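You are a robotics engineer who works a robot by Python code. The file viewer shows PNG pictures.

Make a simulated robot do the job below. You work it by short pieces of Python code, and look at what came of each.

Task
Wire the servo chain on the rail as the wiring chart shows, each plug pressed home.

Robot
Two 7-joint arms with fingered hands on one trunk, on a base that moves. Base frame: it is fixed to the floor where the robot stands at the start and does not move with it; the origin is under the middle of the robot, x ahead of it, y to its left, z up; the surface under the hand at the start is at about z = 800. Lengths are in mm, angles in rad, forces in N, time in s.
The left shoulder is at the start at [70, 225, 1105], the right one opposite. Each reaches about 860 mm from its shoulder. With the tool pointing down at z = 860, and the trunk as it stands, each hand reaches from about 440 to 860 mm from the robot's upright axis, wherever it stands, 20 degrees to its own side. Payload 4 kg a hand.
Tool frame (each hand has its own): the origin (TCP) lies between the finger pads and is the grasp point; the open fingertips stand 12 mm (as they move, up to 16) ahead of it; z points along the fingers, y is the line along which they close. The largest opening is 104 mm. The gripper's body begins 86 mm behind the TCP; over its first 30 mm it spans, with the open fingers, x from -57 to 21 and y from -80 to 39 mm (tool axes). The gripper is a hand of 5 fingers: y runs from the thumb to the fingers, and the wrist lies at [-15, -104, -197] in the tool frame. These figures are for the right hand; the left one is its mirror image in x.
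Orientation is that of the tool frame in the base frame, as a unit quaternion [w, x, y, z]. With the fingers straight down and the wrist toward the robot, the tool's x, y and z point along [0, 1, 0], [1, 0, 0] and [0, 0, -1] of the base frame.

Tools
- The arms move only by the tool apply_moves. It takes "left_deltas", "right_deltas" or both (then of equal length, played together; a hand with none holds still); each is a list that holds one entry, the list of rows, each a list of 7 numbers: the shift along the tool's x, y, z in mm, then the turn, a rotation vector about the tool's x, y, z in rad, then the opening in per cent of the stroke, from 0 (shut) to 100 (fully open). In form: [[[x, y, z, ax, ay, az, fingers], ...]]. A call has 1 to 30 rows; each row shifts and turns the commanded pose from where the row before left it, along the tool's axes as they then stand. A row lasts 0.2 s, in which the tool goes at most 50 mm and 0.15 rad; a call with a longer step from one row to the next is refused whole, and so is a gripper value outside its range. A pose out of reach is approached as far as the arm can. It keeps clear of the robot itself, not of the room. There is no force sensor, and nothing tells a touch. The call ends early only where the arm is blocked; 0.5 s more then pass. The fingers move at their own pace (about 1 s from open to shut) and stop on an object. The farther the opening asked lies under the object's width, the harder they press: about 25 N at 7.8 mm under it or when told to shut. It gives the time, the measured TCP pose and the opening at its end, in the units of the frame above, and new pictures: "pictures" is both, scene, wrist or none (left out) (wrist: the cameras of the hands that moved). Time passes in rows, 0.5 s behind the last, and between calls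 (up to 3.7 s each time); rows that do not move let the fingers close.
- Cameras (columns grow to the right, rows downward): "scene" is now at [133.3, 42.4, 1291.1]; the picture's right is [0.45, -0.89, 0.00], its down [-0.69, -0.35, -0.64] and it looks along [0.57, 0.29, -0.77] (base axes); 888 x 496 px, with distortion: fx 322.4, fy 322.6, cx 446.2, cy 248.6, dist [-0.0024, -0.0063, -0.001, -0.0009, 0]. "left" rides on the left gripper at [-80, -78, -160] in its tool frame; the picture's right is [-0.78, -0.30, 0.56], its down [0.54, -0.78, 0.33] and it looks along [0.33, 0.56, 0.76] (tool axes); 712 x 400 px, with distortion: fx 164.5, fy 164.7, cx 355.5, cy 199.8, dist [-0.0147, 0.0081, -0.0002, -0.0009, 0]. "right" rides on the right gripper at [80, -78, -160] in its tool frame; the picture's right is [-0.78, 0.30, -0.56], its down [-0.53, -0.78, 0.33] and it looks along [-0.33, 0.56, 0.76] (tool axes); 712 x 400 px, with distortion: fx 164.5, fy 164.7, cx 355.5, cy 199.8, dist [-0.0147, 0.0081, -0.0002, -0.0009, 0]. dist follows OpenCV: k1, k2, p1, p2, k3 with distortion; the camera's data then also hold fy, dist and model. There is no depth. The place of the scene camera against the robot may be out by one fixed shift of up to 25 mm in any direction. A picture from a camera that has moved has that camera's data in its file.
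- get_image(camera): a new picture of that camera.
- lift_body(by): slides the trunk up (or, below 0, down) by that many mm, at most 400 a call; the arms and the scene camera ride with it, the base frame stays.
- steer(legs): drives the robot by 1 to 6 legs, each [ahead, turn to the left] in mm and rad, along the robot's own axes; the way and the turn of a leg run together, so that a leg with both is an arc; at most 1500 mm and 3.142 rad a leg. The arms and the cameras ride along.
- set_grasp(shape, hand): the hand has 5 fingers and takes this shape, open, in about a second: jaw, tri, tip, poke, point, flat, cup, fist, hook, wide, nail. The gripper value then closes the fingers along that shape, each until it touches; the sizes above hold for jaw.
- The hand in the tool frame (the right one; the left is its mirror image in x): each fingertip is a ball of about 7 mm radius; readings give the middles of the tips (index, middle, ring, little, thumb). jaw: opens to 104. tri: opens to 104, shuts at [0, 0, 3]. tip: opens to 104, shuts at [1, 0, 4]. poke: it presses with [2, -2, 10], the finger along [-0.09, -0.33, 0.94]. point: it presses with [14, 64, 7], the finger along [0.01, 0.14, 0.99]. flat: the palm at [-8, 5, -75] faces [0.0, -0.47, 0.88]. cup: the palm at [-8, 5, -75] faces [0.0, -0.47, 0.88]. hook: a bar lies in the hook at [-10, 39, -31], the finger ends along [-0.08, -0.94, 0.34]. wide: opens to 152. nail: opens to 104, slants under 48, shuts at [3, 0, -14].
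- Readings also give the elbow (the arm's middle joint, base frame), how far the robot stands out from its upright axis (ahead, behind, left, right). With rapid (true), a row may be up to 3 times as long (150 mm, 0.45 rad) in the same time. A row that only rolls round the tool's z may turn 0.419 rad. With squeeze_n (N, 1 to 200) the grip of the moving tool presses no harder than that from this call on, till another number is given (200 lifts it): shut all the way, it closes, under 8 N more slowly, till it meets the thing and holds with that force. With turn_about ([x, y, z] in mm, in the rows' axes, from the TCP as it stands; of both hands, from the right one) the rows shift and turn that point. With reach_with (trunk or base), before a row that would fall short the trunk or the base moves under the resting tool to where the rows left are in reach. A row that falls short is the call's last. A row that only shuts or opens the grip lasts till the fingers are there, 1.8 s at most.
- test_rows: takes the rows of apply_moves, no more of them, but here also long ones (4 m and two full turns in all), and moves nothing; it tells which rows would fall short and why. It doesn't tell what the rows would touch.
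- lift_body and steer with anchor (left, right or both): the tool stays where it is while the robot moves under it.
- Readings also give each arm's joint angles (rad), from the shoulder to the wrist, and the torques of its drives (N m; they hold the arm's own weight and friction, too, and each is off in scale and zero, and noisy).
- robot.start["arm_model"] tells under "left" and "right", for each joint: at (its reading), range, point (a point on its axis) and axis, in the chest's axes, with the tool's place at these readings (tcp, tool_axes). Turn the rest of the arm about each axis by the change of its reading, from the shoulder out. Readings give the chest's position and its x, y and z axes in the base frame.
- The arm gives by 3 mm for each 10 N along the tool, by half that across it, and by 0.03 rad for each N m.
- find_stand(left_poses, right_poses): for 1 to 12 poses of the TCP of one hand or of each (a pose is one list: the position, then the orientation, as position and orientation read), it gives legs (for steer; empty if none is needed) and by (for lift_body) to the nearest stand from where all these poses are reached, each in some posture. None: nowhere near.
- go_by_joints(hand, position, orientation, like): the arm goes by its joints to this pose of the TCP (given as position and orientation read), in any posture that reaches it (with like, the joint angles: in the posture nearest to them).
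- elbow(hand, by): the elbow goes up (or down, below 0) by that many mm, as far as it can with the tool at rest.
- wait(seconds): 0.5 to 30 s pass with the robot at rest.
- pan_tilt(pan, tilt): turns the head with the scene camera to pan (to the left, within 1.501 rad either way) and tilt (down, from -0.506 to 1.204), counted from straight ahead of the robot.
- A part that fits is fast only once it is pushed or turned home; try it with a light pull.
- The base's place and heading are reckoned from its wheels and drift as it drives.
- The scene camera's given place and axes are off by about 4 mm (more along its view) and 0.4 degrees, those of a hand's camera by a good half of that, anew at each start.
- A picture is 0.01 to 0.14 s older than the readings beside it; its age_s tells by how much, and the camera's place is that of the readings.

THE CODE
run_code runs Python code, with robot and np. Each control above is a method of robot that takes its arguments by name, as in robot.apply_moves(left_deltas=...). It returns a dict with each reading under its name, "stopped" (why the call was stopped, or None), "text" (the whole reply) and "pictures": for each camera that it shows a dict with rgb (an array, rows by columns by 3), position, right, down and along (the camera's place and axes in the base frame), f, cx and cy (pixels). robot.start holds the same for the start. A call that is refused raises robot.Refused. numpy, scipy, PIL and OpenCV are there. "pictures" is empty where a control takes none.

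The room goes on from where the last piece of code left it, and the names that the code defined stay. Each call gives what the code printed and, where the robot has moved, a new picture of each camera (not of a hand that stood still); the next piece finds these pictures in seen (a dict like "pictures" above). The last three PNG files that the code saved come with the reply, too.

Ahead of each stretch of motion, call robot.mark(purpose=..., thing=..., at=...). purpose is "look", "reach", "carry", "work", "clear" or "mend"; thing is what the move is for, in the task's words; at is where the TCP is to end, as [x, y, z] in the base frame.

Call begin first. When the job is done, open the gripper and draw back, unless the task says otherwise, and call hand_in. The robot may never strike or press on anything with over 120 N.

Request:
begin()

```text
The code runs in /workdir/runs/start0.
clock: 0.0
left_position: [414.6, 440.3, 1140.4]
left_orientation: [0.0, 0.707, 0.707, 0.0]
left_opening: 103.9
left_shape: jaw
left_fingertips: [[-6.1, 58.1, 2.5], [10.7, 58.9, 3.9], [28.8, 60.1, -0.6], [43.0, 56.8, -19.6], [-0.1, -58.5, 2.3]]
left_joint angles: [0.14, 1.676, 0.569, 1.899, 1.677, -1.599, 0.382]
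left_joint torques: [5.86, 12.96, 5.29, -2.93, -0.17, 0.88, 0.06]
left_elbow: [79.8, 553.9, 1150.7]
right_position: [607.6, 52.6, 1128.7]
right_orientation: [-0.001, 0.707, 0.707, -0.001]
right_opening: 103.5
right_shape: jaw
right_fingertips: [[6.0, 57.7, 2.6], [-10.9, 58.5, 3.7], [-28.2, 59.4, 0.3], [-43.5, 56.8, -18.9], [-0.4, -59.1, 2.2]]
right_joint angles: [1.953, 0.07, -1.424, 1.185, -1.862, 1.587, -2.049]
right_joint torques: [15.85, 1.97, 6.9, -0.9, -1.03, -0.32, -0.14]
right_elbow: [376.5, -232.4, 1232.5]
trunk travel left (down, up): [-600.0, 340.0]
robot x, y, heading: [1.6, -0.1, -0.002]
stands out: [684.0, 270.0, 619.0, 308.0]
chest position: [-0.5, -0.3, 1105.0]
chest axes: [[1.0, 0.0, -0.0002], [0.0, 1.0, -0.0002], [0.0002, 0.0002, 1.0]]
head pan, tilt: [0.469, 0.883]
at 0 s; pictures: scene, right, left
```

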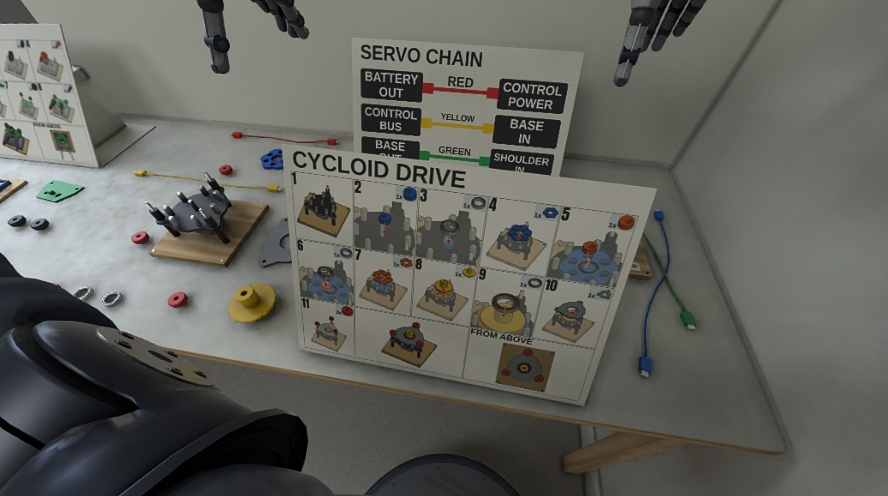

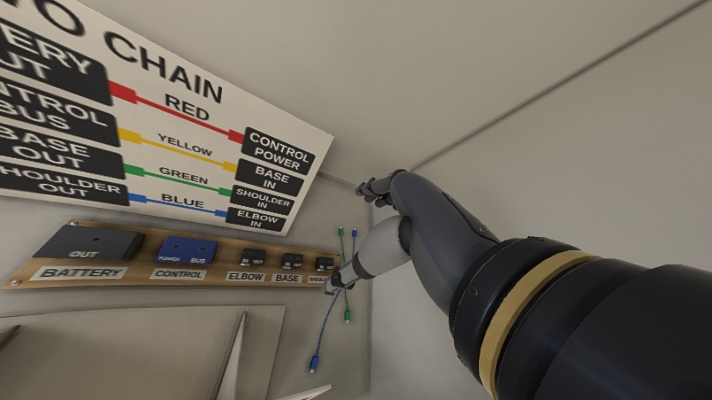

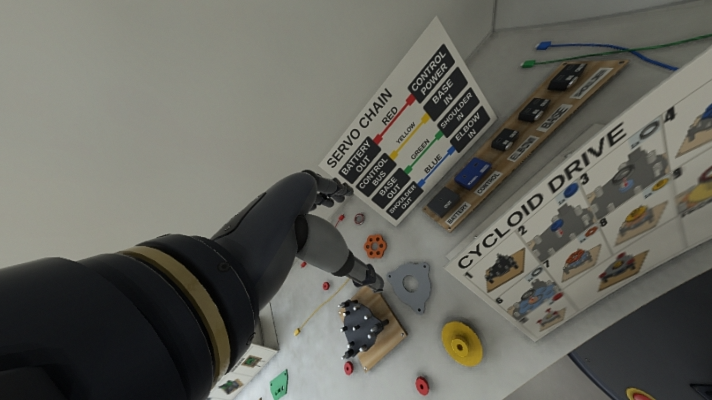

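```python
import numpy as np, cv2, json
from PIL import Image
S=robot.start
print(S.keys())
for k,p in S['pictures'].items():
    print(k,{a:(b if a!='rgb' else b.shape) for a,b in p.items()})
print(S['arm_model'])
def save(p,name,box=None,scale=2):
    im=Image.fromarray(p['rgb'] if isinstance(p,dict) else p)
    if box: im=im.crop(box)
    im=im.resize((int(im.width*scale),int(im.height*scale)),Image.LANCZOS)
    im.save(name)
save(S['pictures']['scene'],'a.png',scale=2)
save(S['pictures']['right'],'b.png',(0,150,400,400),scale=4)
save(S['pictures']['left'],'c.png',(280,0,712,400),scale=3)
```

```text
dict_keys(['stopped', 'text', 'clock', 'left_position', 'left_orientation', 'left_opening', 'left_shape', 'left_fingertips', 'left_joint angles', 'left_joint torques', 'left_elbow', 'right_position', 'right_orientation', 'right_opening', 'right_shape', 'right_fingertips', 'right_joint angles', 'right_joint torques', 'right_elbow', 'trunk travel left (down, up)', 'robot x, y, heading', 'stands out', 'chest position', 'chest axes', 'head pan, tilt', 'pictures', 'arm_model'])
scene {'position': array([ 133.3,   42.4, 1291.1]), 'right': array([ 4.523e-01, -8.919e-01,  1.000e-04]), 'down': array([-0.6888, -0.3494, -0.6352]), 'along': array([ 0.5665,  0.2872, -0.7724]), 'f': 322.4, 'cx': 446.2, 'cy': 248.6, 'fy': 322.6, 'dist': array([-0.0024, -0.0063, -0.001 , -0.0009,  0.    ]), 'model': 'radial', 'age_s': 0.035, 'rgb': (496, 888, 3)}
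right {'position': array([ 531.6,  132.7, 1288.5]), 'right': array([ 0.2958, -0.7758,  0.5573]), 'down': array([-0.7772, -0.5347, -0.3318]), 'along': array([ 0.5554, -0.3349, -0.7611]), 'f': 164.5, 'cx': 355.5, 'cy': 199.8, 'fy': 164.7, 'dist': array([-0.0147,  0.0081, -0.0002, -0.0009,  0.    ]), 'model': 'radial', 'age_s': 0.047, 'rgb': (400, 712, 3)}
left {'position': array([ 334.6,  360.2, 1300. ]), 'right': array([-0.2979, -0.7761, -0.5559]), 'down': array([-0.776 ,  0.5359, -0.3325]), 'along': array([ 0.556 ,  0.3324, -0.7619]), 'f': 164.5, 'cx': 355.5, 'cy': 199.8, 'fy': 164.7, 'dist': array([-0.0147,  0.0081, -0.0002, -0.0009,  0.    ]), 'model': 'radial', 'age_s': 0.048, 'rgb': (400, 712, 3)}
{'left': {'at': [0.14015, 1.67621, 0.56915, 1.89839, 1.67796, -1.59872, 0.38275], 'range': [[-1.15192, 2.96706], [-0.40143, 2.56563], [-2.56563, 2.56563], [0.03491, 2.51327], [-2.86234, 2.86234], [-2.00713, 2.00713], [-3.00197, 3.00197]], 'point': [[69.8, 154.8, 0.1], [69.8, 224.8, 0.1], [68.4, 323.2, 10.5], [80.1, 551.8, 47.5], [156.5, 533.2, 111.3], [309.0, 454.4, 233.6], [342.1, 454.4, 189.7]], 'axis': [[0.0, -1.0, -0.0002], [0.9902, 0.0, 0.1399], [0.0147, -0.9944, -0.1043], [0.6508, 0.0887, -0.754], [-0.7235, 0.3738, -0.5804], [-0.2986, -0.9274, -0.2251], [-0.602, 0.0, 0.7985]], 'slides': [False, False, False, False, False, False, False], 'tcp': [413.5, 439.4, 36.4], 'tool_axes': [[0.0005, 1.0, 0.0003], [1.0, -0.0005, 0.0002], [0.0002, 0.0003, -1.0]]}, 'right': {'at': [1.95215, 0.07051, -1.42419, 1.18508, -1.86279, 1.5865, -2.04884], 'range': [[-1.15192, 2.96706], [-0.40143, 2.56563], [-2.56563, 2.56563], [0.03491, 2.51327], [-2.86234, 2.86234], [-2.00713, 2.00713], [-3.00197, 3.00197]], 'point': [[69.8, -155.2, 0.0], [69.8, -225.2, 0.0], [161.5, -232.2, 36.8], [375.5,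 -228.8, 125.8], [428.1, -149.5, 160.2], [503.5, 37.7, 221.3], [536.6, 37.7, 177.4]], 'axis': [[0.0, -1.0, -0.0002], [0.3724, 0.0002, -0.9281], [0.9258, -0.0705, 0.3714], [-0.3779, -0.146, 0.9143], [0.3578, 0.8877, 0.2897], [-0.709, 0.4601, -0.5344], [0.602, 0.0002, -0.7985]], 'slides': [False, False, False, False, False, False, False], 'tcp': [608.0, 52.7, 24.1], 'tool_axes': [[0.0, 1.0, 0.0002], [1.0, 0.0, 0.0003], [0.0003, 0.0002, -1.0]]}}
at 0 s; pictures: a.png, b.png, c.png
```

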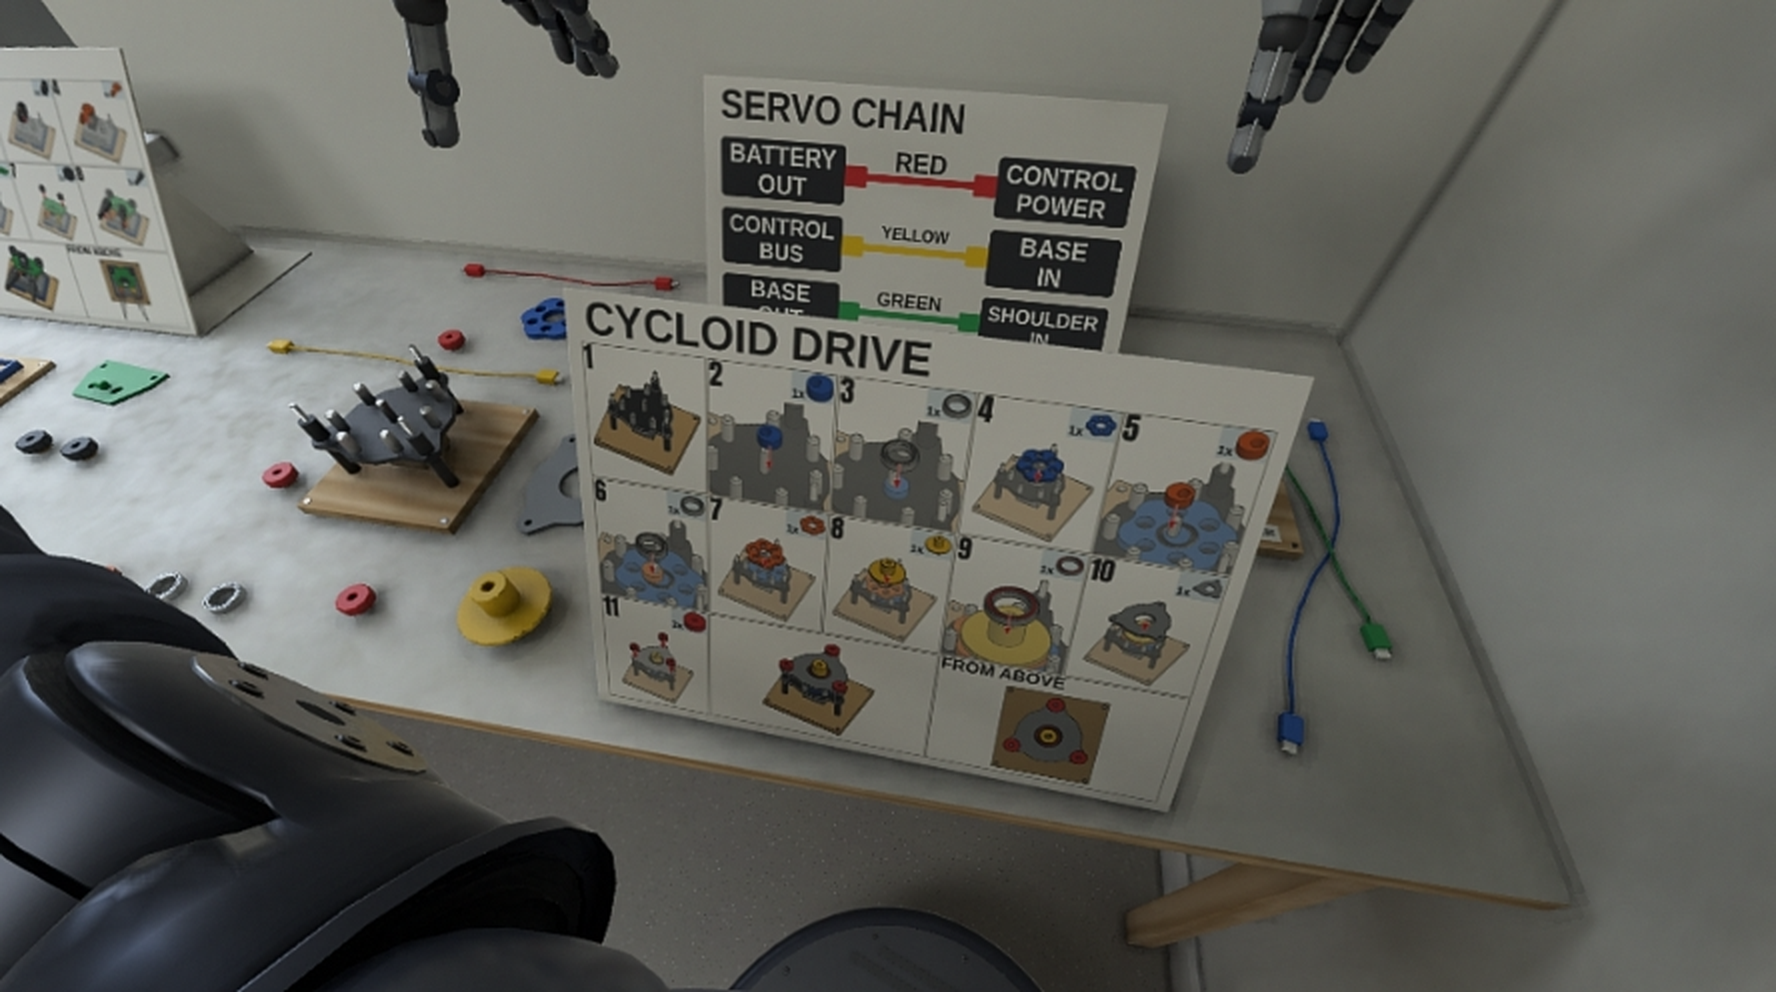

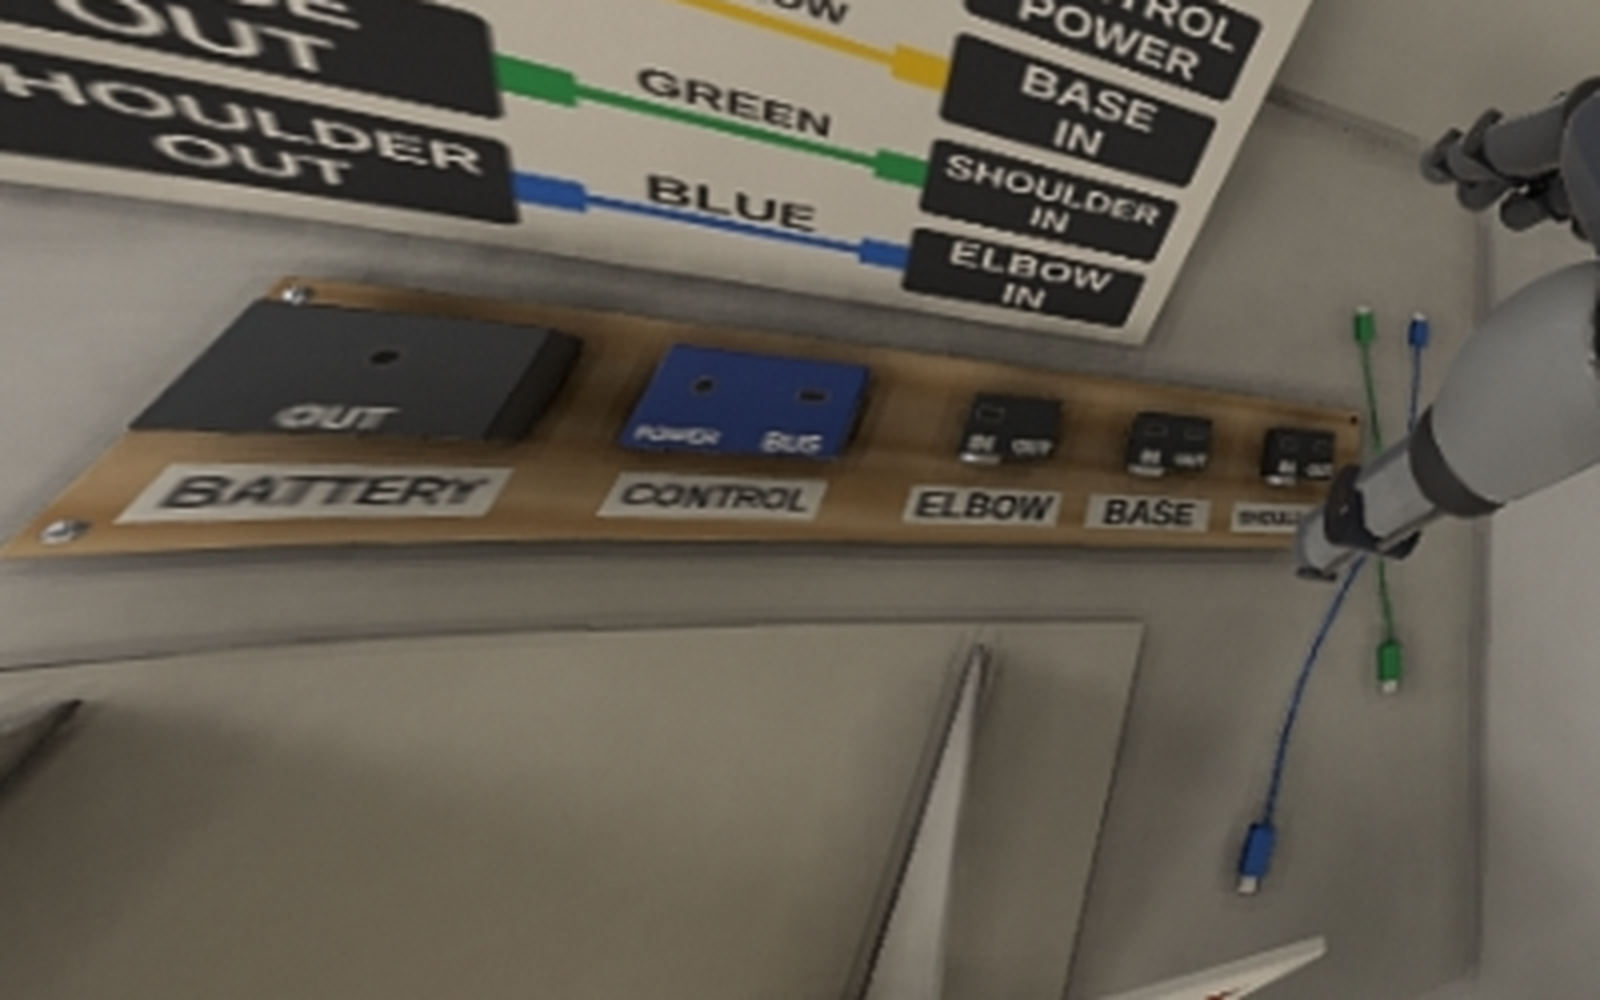

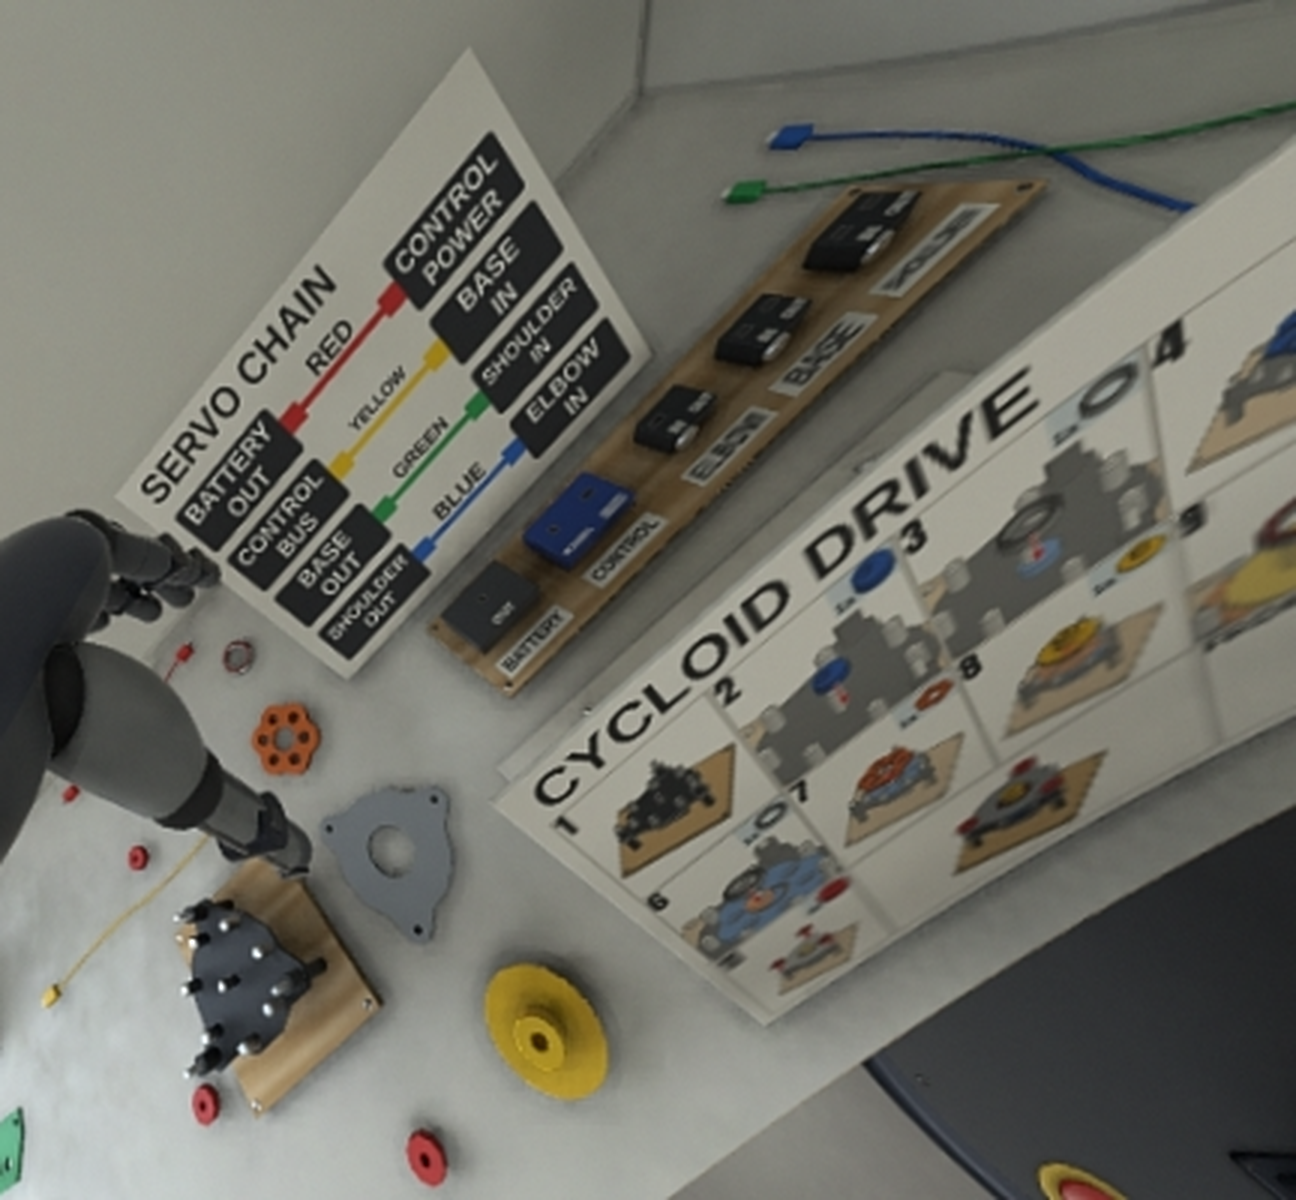

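```python
from scipy.spatial.transform import Rotation as Rot
np.set_printoptions(precision=1,suppress=True,linewidth=160)
def Kd(p):
    return np.array([[p['f'],0,p['cx']],[0,p.get('fy',p['f']),p['cy']],[0,0,1.]]),np.array(p.get('dist',np.zeros(5)),float)
def camR(p):
    R=np.array([p['right'],p['down'],p['along']],float).T
    u,s,vt=np.linalg.svd(R); return u@vt
def ray(p,uv):
    K,d=Kd(p)
    n=cv2.undistortPoints(np.array([[uv]],float),K,d)[0,0]
    v=camR(p)@np.array([n[0],n[1],1.]); return np.array(p['position'],float),v/np.linalg.norm(v)
def onz(p,uv,z):
    o,v=ray(p,uv); return o+v*(z-o[2])/v[2]
def proj(p,X):
    K,d=Kd(p); X=np.atleast_2d(np.array(X,float))
    c=(X-p['position'])@camR(p)
    uv,_=cv2.projectPoints(c.reshape(-1,1,3),np.zeros(3),np.zeros(3),K,d)
    return uv.reshape(-1,2) if len(X)>1 else uv.reshape(2)
def tri(obs):
    A=np.zeros((3,3));b=np.zeros(3);rs=[]
    for p,uv in obs:
        o,v=ray(p,uv);M=np.eye(3)-np.outer(v,v);A+=M;b+=M@o;rs.append((o,M))
    X=np.linalg.solve(A,b)
    return X,np.array([np.linalg.norm(M@(X-o)) for o,M in rs])
P0=S['pictures'];sc,rc,lc=P0['scene'],P0['right'],P0['left']
Rr=lambda x,y:(x/4-.375,150+y/4-.375)
Lc=lambda x,y:(280+x/3-.33,y/3-.33)
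Sc=lambda x,y:(x/2-.25,y/2-.25)
pts={'bat':[(rc,Rr(384,356)),(lc,Lc(483,597))],
'power':[(rc,Rr(703,385)),(lc,Lc(553,528))],
'bus':[(rc,Rr(812,396)),(lc,Lc(586,493))],
'rail_nl_screw':[(rc,Rr(62,531)),(lc,Lc(508,686))],
'rail_fl_screw':[(rc,Rr(294,295)),(lc,Lc(436,626))],
'rail_fr_screw':[(rc,Rr(1353,418)),(lc,Lc(856,191))],
'blue far':[(rc,Rr(1417,332)),(lc,Lc(793,137)),(sc,Sc(1318,431))],
'green far':[(rc,Rr(1364,328)),(lc,Lc(746,192))],
'blue near':[(rc,Rr(1256,850)),(sc,Sc(1291,728))],
'green near':[(rc,Rr(1388,662)),(sc,Sc(1376,638))],
'chart br':[(rc,Rr(1141,345)),(lc,Lc(652,354))],
'chart tr':[(rc,(333,135)),(lc,Lc(470,47)),(sc,Sc(1167,105))],
'chart tl':[(lc,Lc(116,495)),(sc,Sc(704,75))],
'cyc tl':[(lc,Lc(493,803)),(sc,Sc(564,288))],
'cyc bl':[(lc,Lc(766,1024)),(sc,Sc(600,700))],
'cyc tr':[(rc,Rr(1324,940)),(sc,Sc(1313,378))],
'red R':[(lc,Lc(185,653)),(sc,Sc(665,284))],
'red L':[(lc,Lc(70,794)),(sc,Sc(474,270))],
'yel L':[(lc,Lc(51,994)),(sc,Sc(281,347))],
'corner':[(lc,Lc(640,95)),(sc,Sc(1340,335))],
}
for k,o in pts.items(): print(k,*tri(o))
for k,uv in {'yelR':(548,377),'yelL':(281,347),'redL':(474,270),'redR':(665,284),'cyc br':(1168,811),'table nr':(1570,905),'table edge':(330,695),'backwall':(240,232),'corner':(1340,335),'sign2 br':(198,335),'sign2 back':(311,253),'cycbase':(300,510),'cycbase2':(455,530),'cycbase3':(537,410)}.items(): print(k,onz(sc,Sc(*uv),800))
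for k,uv in {'foot fr':(1141,625),'foot f':(0,668),'rail nl':(0,557),'rail fl':(283,275),'rail fr':(1362,412)}.items(): print(k,onz(rc,Rr(*uv),800))
for k,uv in {'chart bl':(347,678),'foot fl':(496,768),'foot fr':(945,368),'rail nr':(1047,182)}.items(): print(k,onz(lc,Lc(*uv),800))
```

```text
bat [510.1 327.2 845.4] [0.8 0.8]
power [536.4 246.9 835.4] [1.3 1.3]
bus [548.6 209.3 835. ] [1.7 1.7]
rail_nl_screw [441.4 351.8 810.9] [1.1 1.1]
rail_fl_screw [519.4 374.4 816.1] [1. 1.]
rail_fr_screw [668.3 -86.3 812.5] [0.3 0.3]
blue far [ 769.7 -130.5  800.6] [ 8.5  4.4 12.8]
green far [741.7 -69.8 804.8] [1.4 1.4]
blue near [ 418.7 -137.1  808.8] [9. 9.]
green near [ 529.2 -192.6  807.4] [9.2 9.2]
chart br [647.9  80.3 807.4] [1.2 1.2]
chart tr [ 799.   120.2 1064.5] [ 8.2  5.6 13.3]
chart tl [ 668.   520.1 1069.4] [7.9 7.9]
cyc tl [ 352.2  384.  1066.4] [3.8 3.8]
cyc bl [204.5 341.4 795.7] [3.1 3.1]
cyc tr [ 464.8  -27.7 1066.4] [9.1 9.1]
red R [664.1 652.7 814.7] [6.8 6.8]
red L [564.6 877.8 830.1] [3.3 3.3]
yel L [357.9 965.1 818.8] [0.5 0.5]
corner [ 986.4 -153.8  786. ] [9.8 9.8]
yelR [473.8 665.3 800. ]
yelL [ 366.6 1002.5  800. ]
redL [595.  929.3 800. ]
redR [687.7 669.3 800. ]
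cyc br [325.9 -78.1 800. ]
table nr [ 385.2 -330.5  800. ]
table edge [111.6 530.2 800. ]
backwall [ 509.6 1337.6  800. ]
corner [ 980.6 -154.9  800. ]
sign2 br [ 333.4 1123.5  800. ]
sign2 back [ 520.5 1179.5  800. ]
cycbase [217.8 732.7 800. ]
cycbase2 [270.2 576.9 800. ]
cycbase3 [427. 634. 800.]
foot fr [501.3  -6.6 800. ]
foot f [406.2 332.5 800. ]
rail nl [430.7 358.6 800. ]
rail fl [523.5 389.6 800. ]
rail fr [679.3 -97.9 800. ]
chart bl [525.1 480.5 800. ]
foot fl [388.8 398.4 800. ]
foot fr [507.4  -8.5 800. ]
rail nr [ 591.8 -128.7  800. ]
at 0 s; pictures: none, as the robot has not moved
```

```python
import time
def crop(p,c,w,h=None,scale=10,gain=1.0,gamma=1.0):
    h=h or w
    img=p['rgb'] if isinstance(p,dict) else p
    x0=int(round(c[0]-w/2));y0=int(round(c[1]-h/2))
    im=Image.fromarray(img).crop((x0,y0,x0+w,y0+h))
    a=np.array(im.resize((w*scale,h*scale),Image.BICUBIC)).astype(float)/255
    a=np.clip((a*gain)**gamma,0,1)
    return (a*255).astype(np.uint8),(x0,y0)
def montage(ims,name,cols=3):
    H=max(i.shape[0] for i in ims);W=max(i.shape[1] for i in ims)
    rows=(len(ims)+cols-1)//cols
    M=np.full((rows*(H+4),cols*(W+4),3),255,np.uint8)
    for k,i in enumerate(ims):
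        r,c=divmod(k,cols);M[r*(H+4):r*(H+4)+i.shape[0],c*(W+4):c*(W+4)+i.shape[1]]=i
    Image.fromarray(M).save(name)
montage([crop(sc,Sc(*uv),40,scale=10,gain=1.4)[0] for uv in [(1291,728),(1376,638),(1318,431),(665,284),(474,270),(548,377),(281,347),(1332,552)]],'a.png',4)
montage([crop(rc,(190,250),70,40,scale=12,gain=2,gamma=.7)[0],crop(rc,(96,243),70,40,scale=12,gain=2,gamma=.7)[0],crop(rc,(268,259),70,40,scale=12,gain=2,gamma=.7)[0],crop(rc,(318,263),70,40,scale=12,gain=2,gamma=.7)[0]],'b.png',2)
montage([crop(lc,(550,92),70,70,scale=10,gain=2,gamma=.7)[0],crop(lc,(485,160),70,70,scale=10,gain=2,gamma=.7)[0],crop(lc,(540,55),70,40,scale=10,gain=2,gamma=.7)[0],crop(lc,(630,52),70,40,scale=10,gain=2,gamma=.7)[0]],'c.png',2)
for k,uv in {'elb in':(990,413),'base in':(1155,429),'base out':(1195,433),'sh in':(1289,442),'sh out':(1322,446)}.items(): print(k,onz(rc,Rr(*uv),835))
```

```text
elb in [571.2 134.5 835. ]
base in [599.   49.1 835. ]
base out [606.7  25.3 835. ]
sh in [626.9 -36.7 835. ]
sh out [634.2 -61.  835. ]
at 0 s; pictures: a.png, b.png, c.png
```

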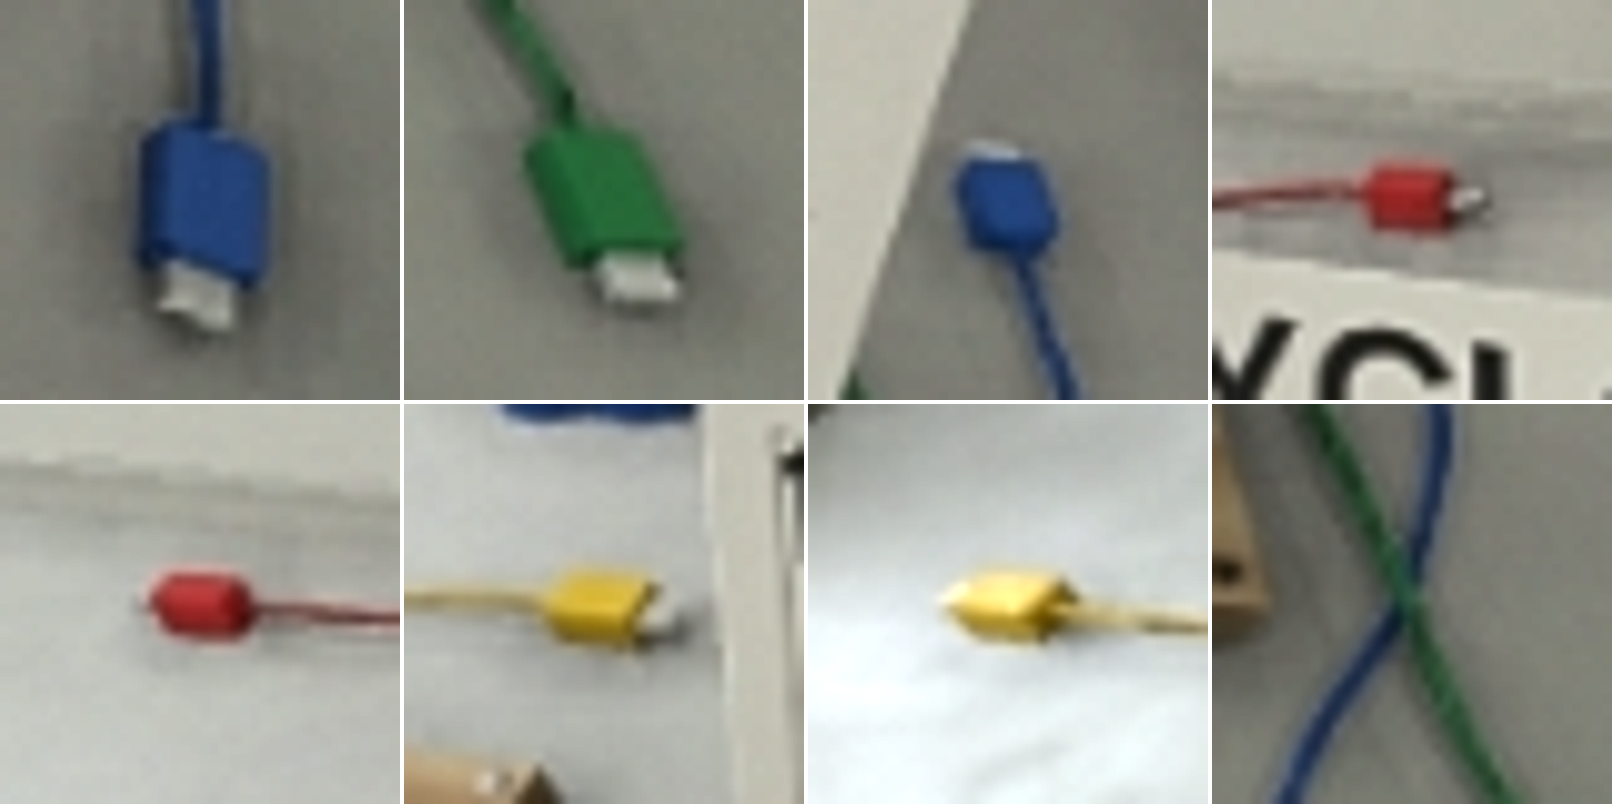

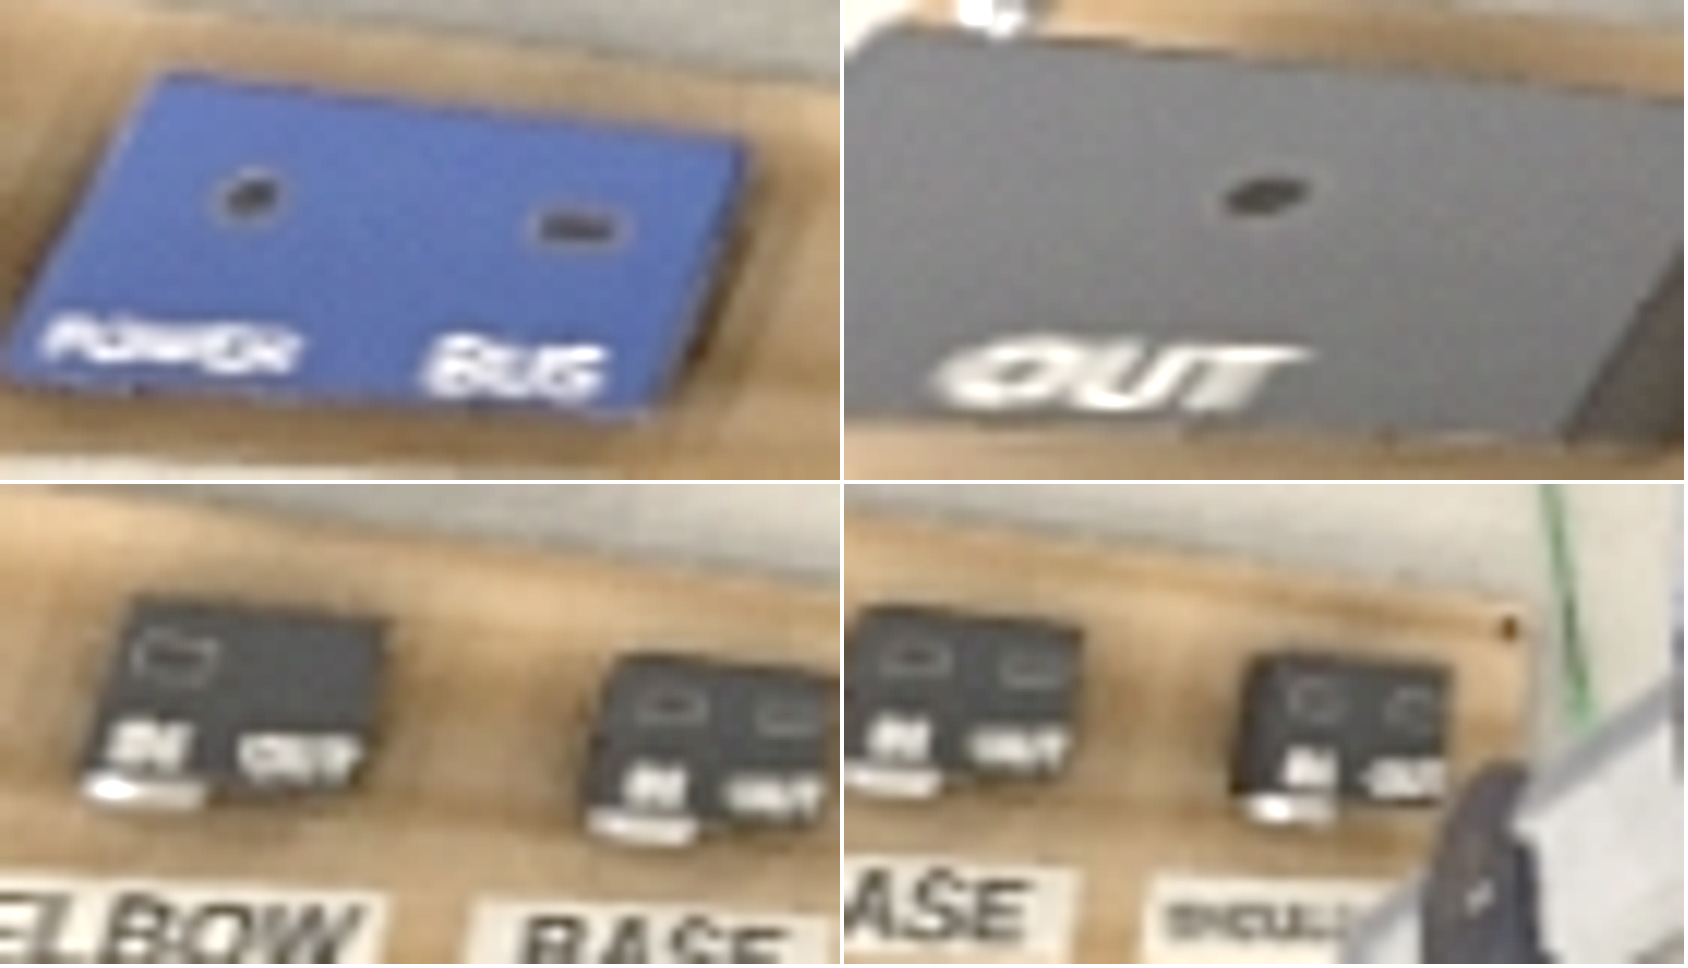

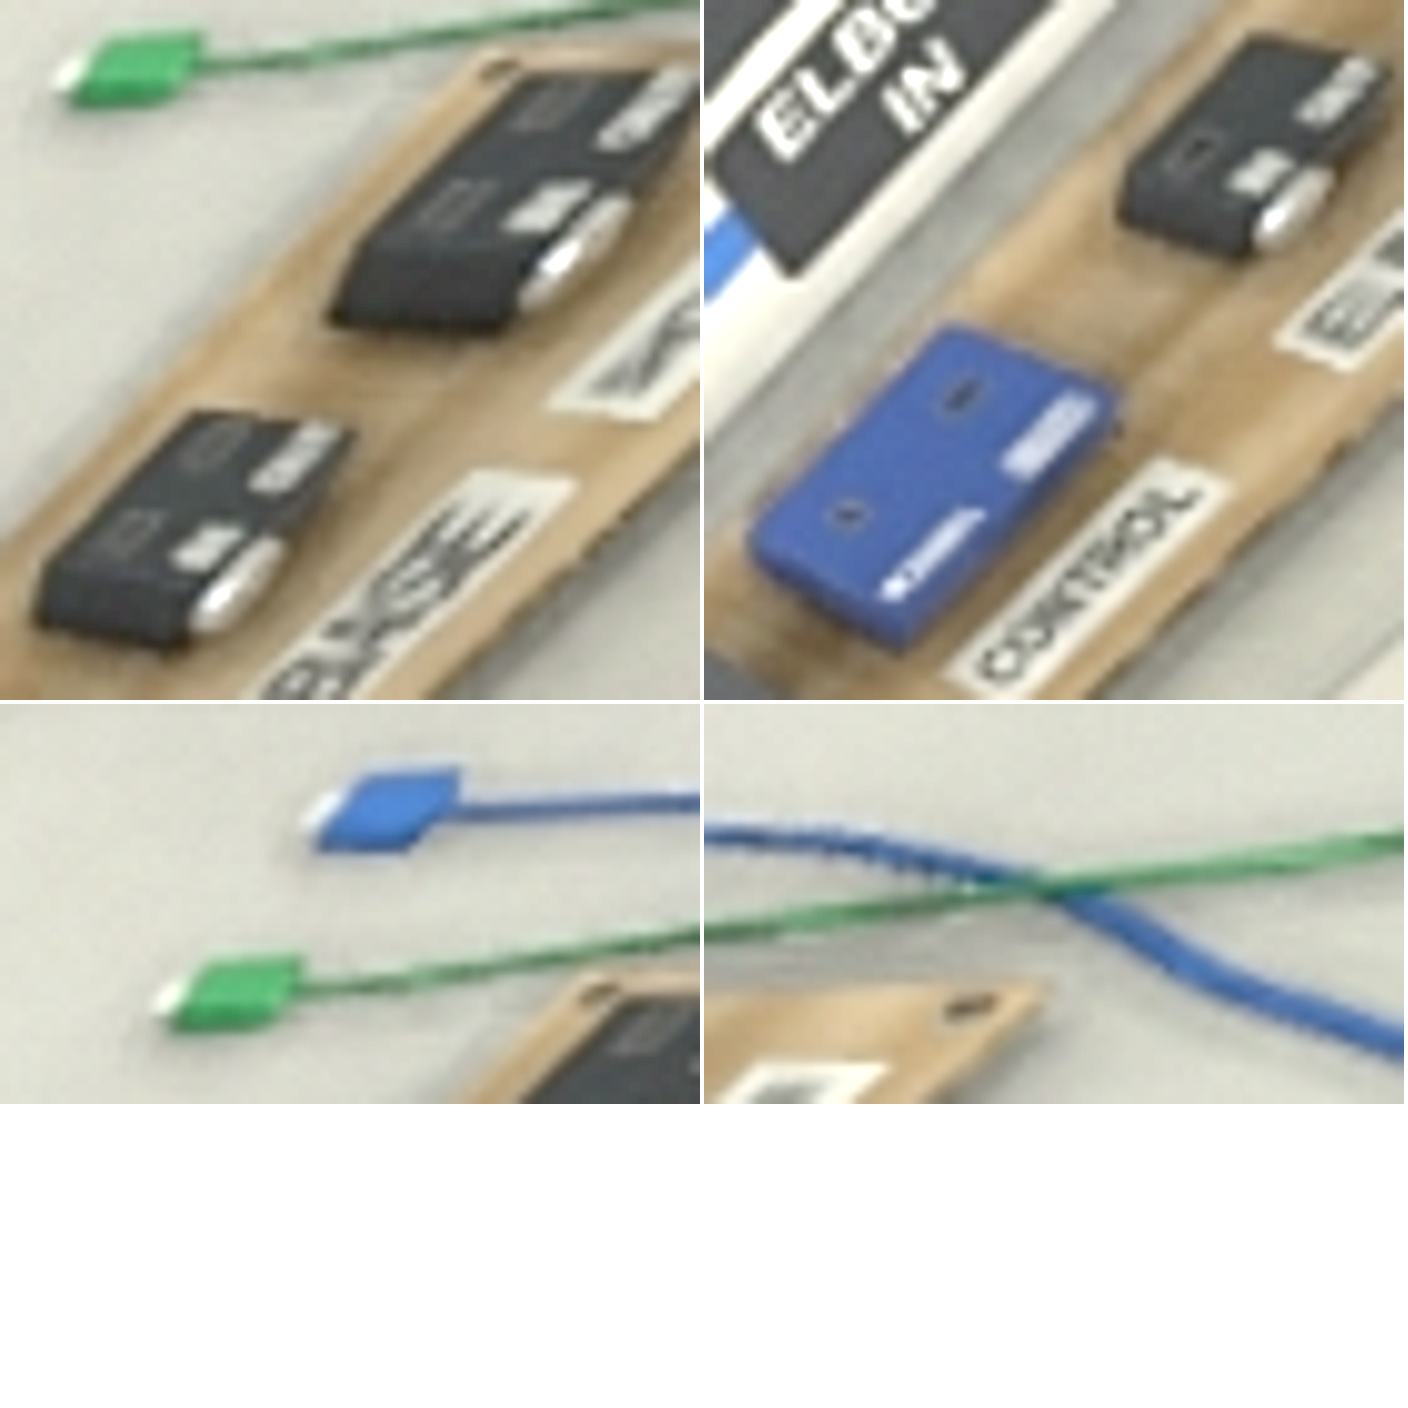

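```python
from scipy.optimize import least_squares
use=['blue far','blue near','green near','chart tr','chart tl','cyc tl','cyc bl','cyc tr','red R','red L','yel L','corner']
def shifted(p,d,rv=np.zeros(3)):
    q=dict(p);q['position']=np.array(p['position'])+d
    R=Rot.from_rotvec(rv).as_matrix()@camR(p);q['right'],q['down'],q['along']=R.T;return q
zk={'blue near':804.5,'green near':804.5,'red R':806,'red L':806,'yel L':804.5,'blue far':804.5,'corner':800}
def res(x):
    s2=shifted(sc,x[:3],x[3:6]);r=[]
    for i,k in enumerate(use):
        X=x[6+3*i:9+3*i]
        for p,uv in pts[k]: r+=list((proj(s2 if p is sc else p,X)-uv)/0.7)
        if k in zk: r.append((X[2]-zk[k])/2)
    return np.r_[r,x[3:6]/0.007,x[:3]/25]
x0=np.r_[np.zeros(6),np.concatenate([tri(pts[k])[0] for k in use])]
s=least_squares(res,x0);print(s.x[:3],s.x[3:6]*57.3,s.cost)
sc2=shifted(sc,s.x[:3],s.x[3:6])
ang=np.arctan2(668.3-519.4,374.4+86.3);print(np.degrees(ang))
RT=Rot.from_euler('z',ang).as_matrix()   # table axes in base
toT=lambda X:np.array(X,float)@RT
toB=lambda X:np.array(X,float)@RT.T
for i,k in enumerate(use): print(k,toT(s.x[6+3*i:9+3*i]))
for k in pts:
    if k not in use: print(k,toT(tri(pts[k])[0]))
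def ortho(p,ur,vr,z,res=1.0,grid=100,gain=1.0,gamma=1.0):
    us=np.arange(ur[1],ur[0],-res);vs=np.arange(vr[1],vr[0],-res)
    U,V=np.meshgrid(us,vs,indexing='ij');X=toB(np.c_[U.ravel(),V.ravel(),np.full(U.size,z)])
    c=(X-p['position'])@camR(p);K,d=Kd(p)
    zz=np.maximum(c[:,2],1e-3);x=c[:,0]/zz;y=c[:,1]/zz;r2=x*x+y*y
    f=1+d[0]*r2+d[1]*r2**2
    xd=x*f+2*d[2]*x*y+d[3]*(r2+2*x*x);yd=y*f+d[2]*(r2+2*y*y)+2*d[3]*x*y
    mx=(K[0,0]*xd+K[0,2]);my=(K[1,1]*yd+K[1,2]);bad=(c[:,2]<1)|(r2>(7.5 if p['f']<200 else 3));mx[bad]=-10;my[bad]=-10
    im=cv2.remap(p['rgb'],mx.reshape(U.shape).astype(np.float32),my.reshape(U.shape).astype(np.float32),cv2.INTER_CUBIC)
    im=(np.clip((im/255.*gain),0,1)**gamma*255).astype(np.uint8)
    if grid:
        for u in np.arange(np.ceil(ur[0]/grid)*grid,ur[1],grid):
            r=int(round((ur[1]-u)/res));ov=im.copy();cv2.line(ov,(0,r),(im.shape[1],r),(0,255,255),1);im=cv2.addWeighted(ov,.35,im,.65,0);cv2.putText(im,'%g'%u,(2,r-2),0,.45,(255,0,255),1)
        for v in np.arange(np.ceil(vr[0]/grid)*grid,vr[1],grid):
            cc=int(round((vr[1]-v)/res));ov=im.copy();cv2.line(ov,(cc,0),(cc,im.shape[0]),(0,255,255),1);im=cv2.addWeighted(ov,.35,im,.65,0);cv2.putText(im,'%g'%v,(cc+2,12),0,.45,(255,0,255),1)
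    return im
for n,p in (('a.png',sc2),('b.png',lc),('c.png',rc)): Image.fromarray(ortho(p,(150,980),(-500,1000),802,gain=1.2)).save(n)
```

```text
[  2.7  15.1 -10.2] [-0.1  0.3  0.1] 3.6963209449102057
17.911030758784804
blue far [ 688.8 -349.3  804.3]
blue near [ 358.3 -250.6  805.7]
green near [ 446.3 -336.4  804.8]
chart tr [ 794.1 -124.1 1062.6]
chart tl [ 793.4  294.7 1064. ]
cyc tl [ 451.3  260.5 1061.5]
cyc bl [299.5 263.8 802.8]
cyc tr [ 435.4 -160.6 1062.5]
red R [835.  424.  805.9]
red L [825.5 687.3 806.2]
yel L [642.6 826.3 804.2]
corner [ 871.8 -420.6  798.8]
bat [586.  154.5 845.4]
power [586.3  70.  835.4]
bus [586.4  30.5 835. ]
rail_nl_screw [528.2 199.  810.9]
rail_fl_screw [609.3 196.5 816.1]
rail_fr_screw [ 609.4 -287.7  812.5]
green far [ 684.3 -294.5  804.8]
chart br [ 641.2 -122.9  807.4]
at 0 s; pictures: a.png, b.png, c.png
```

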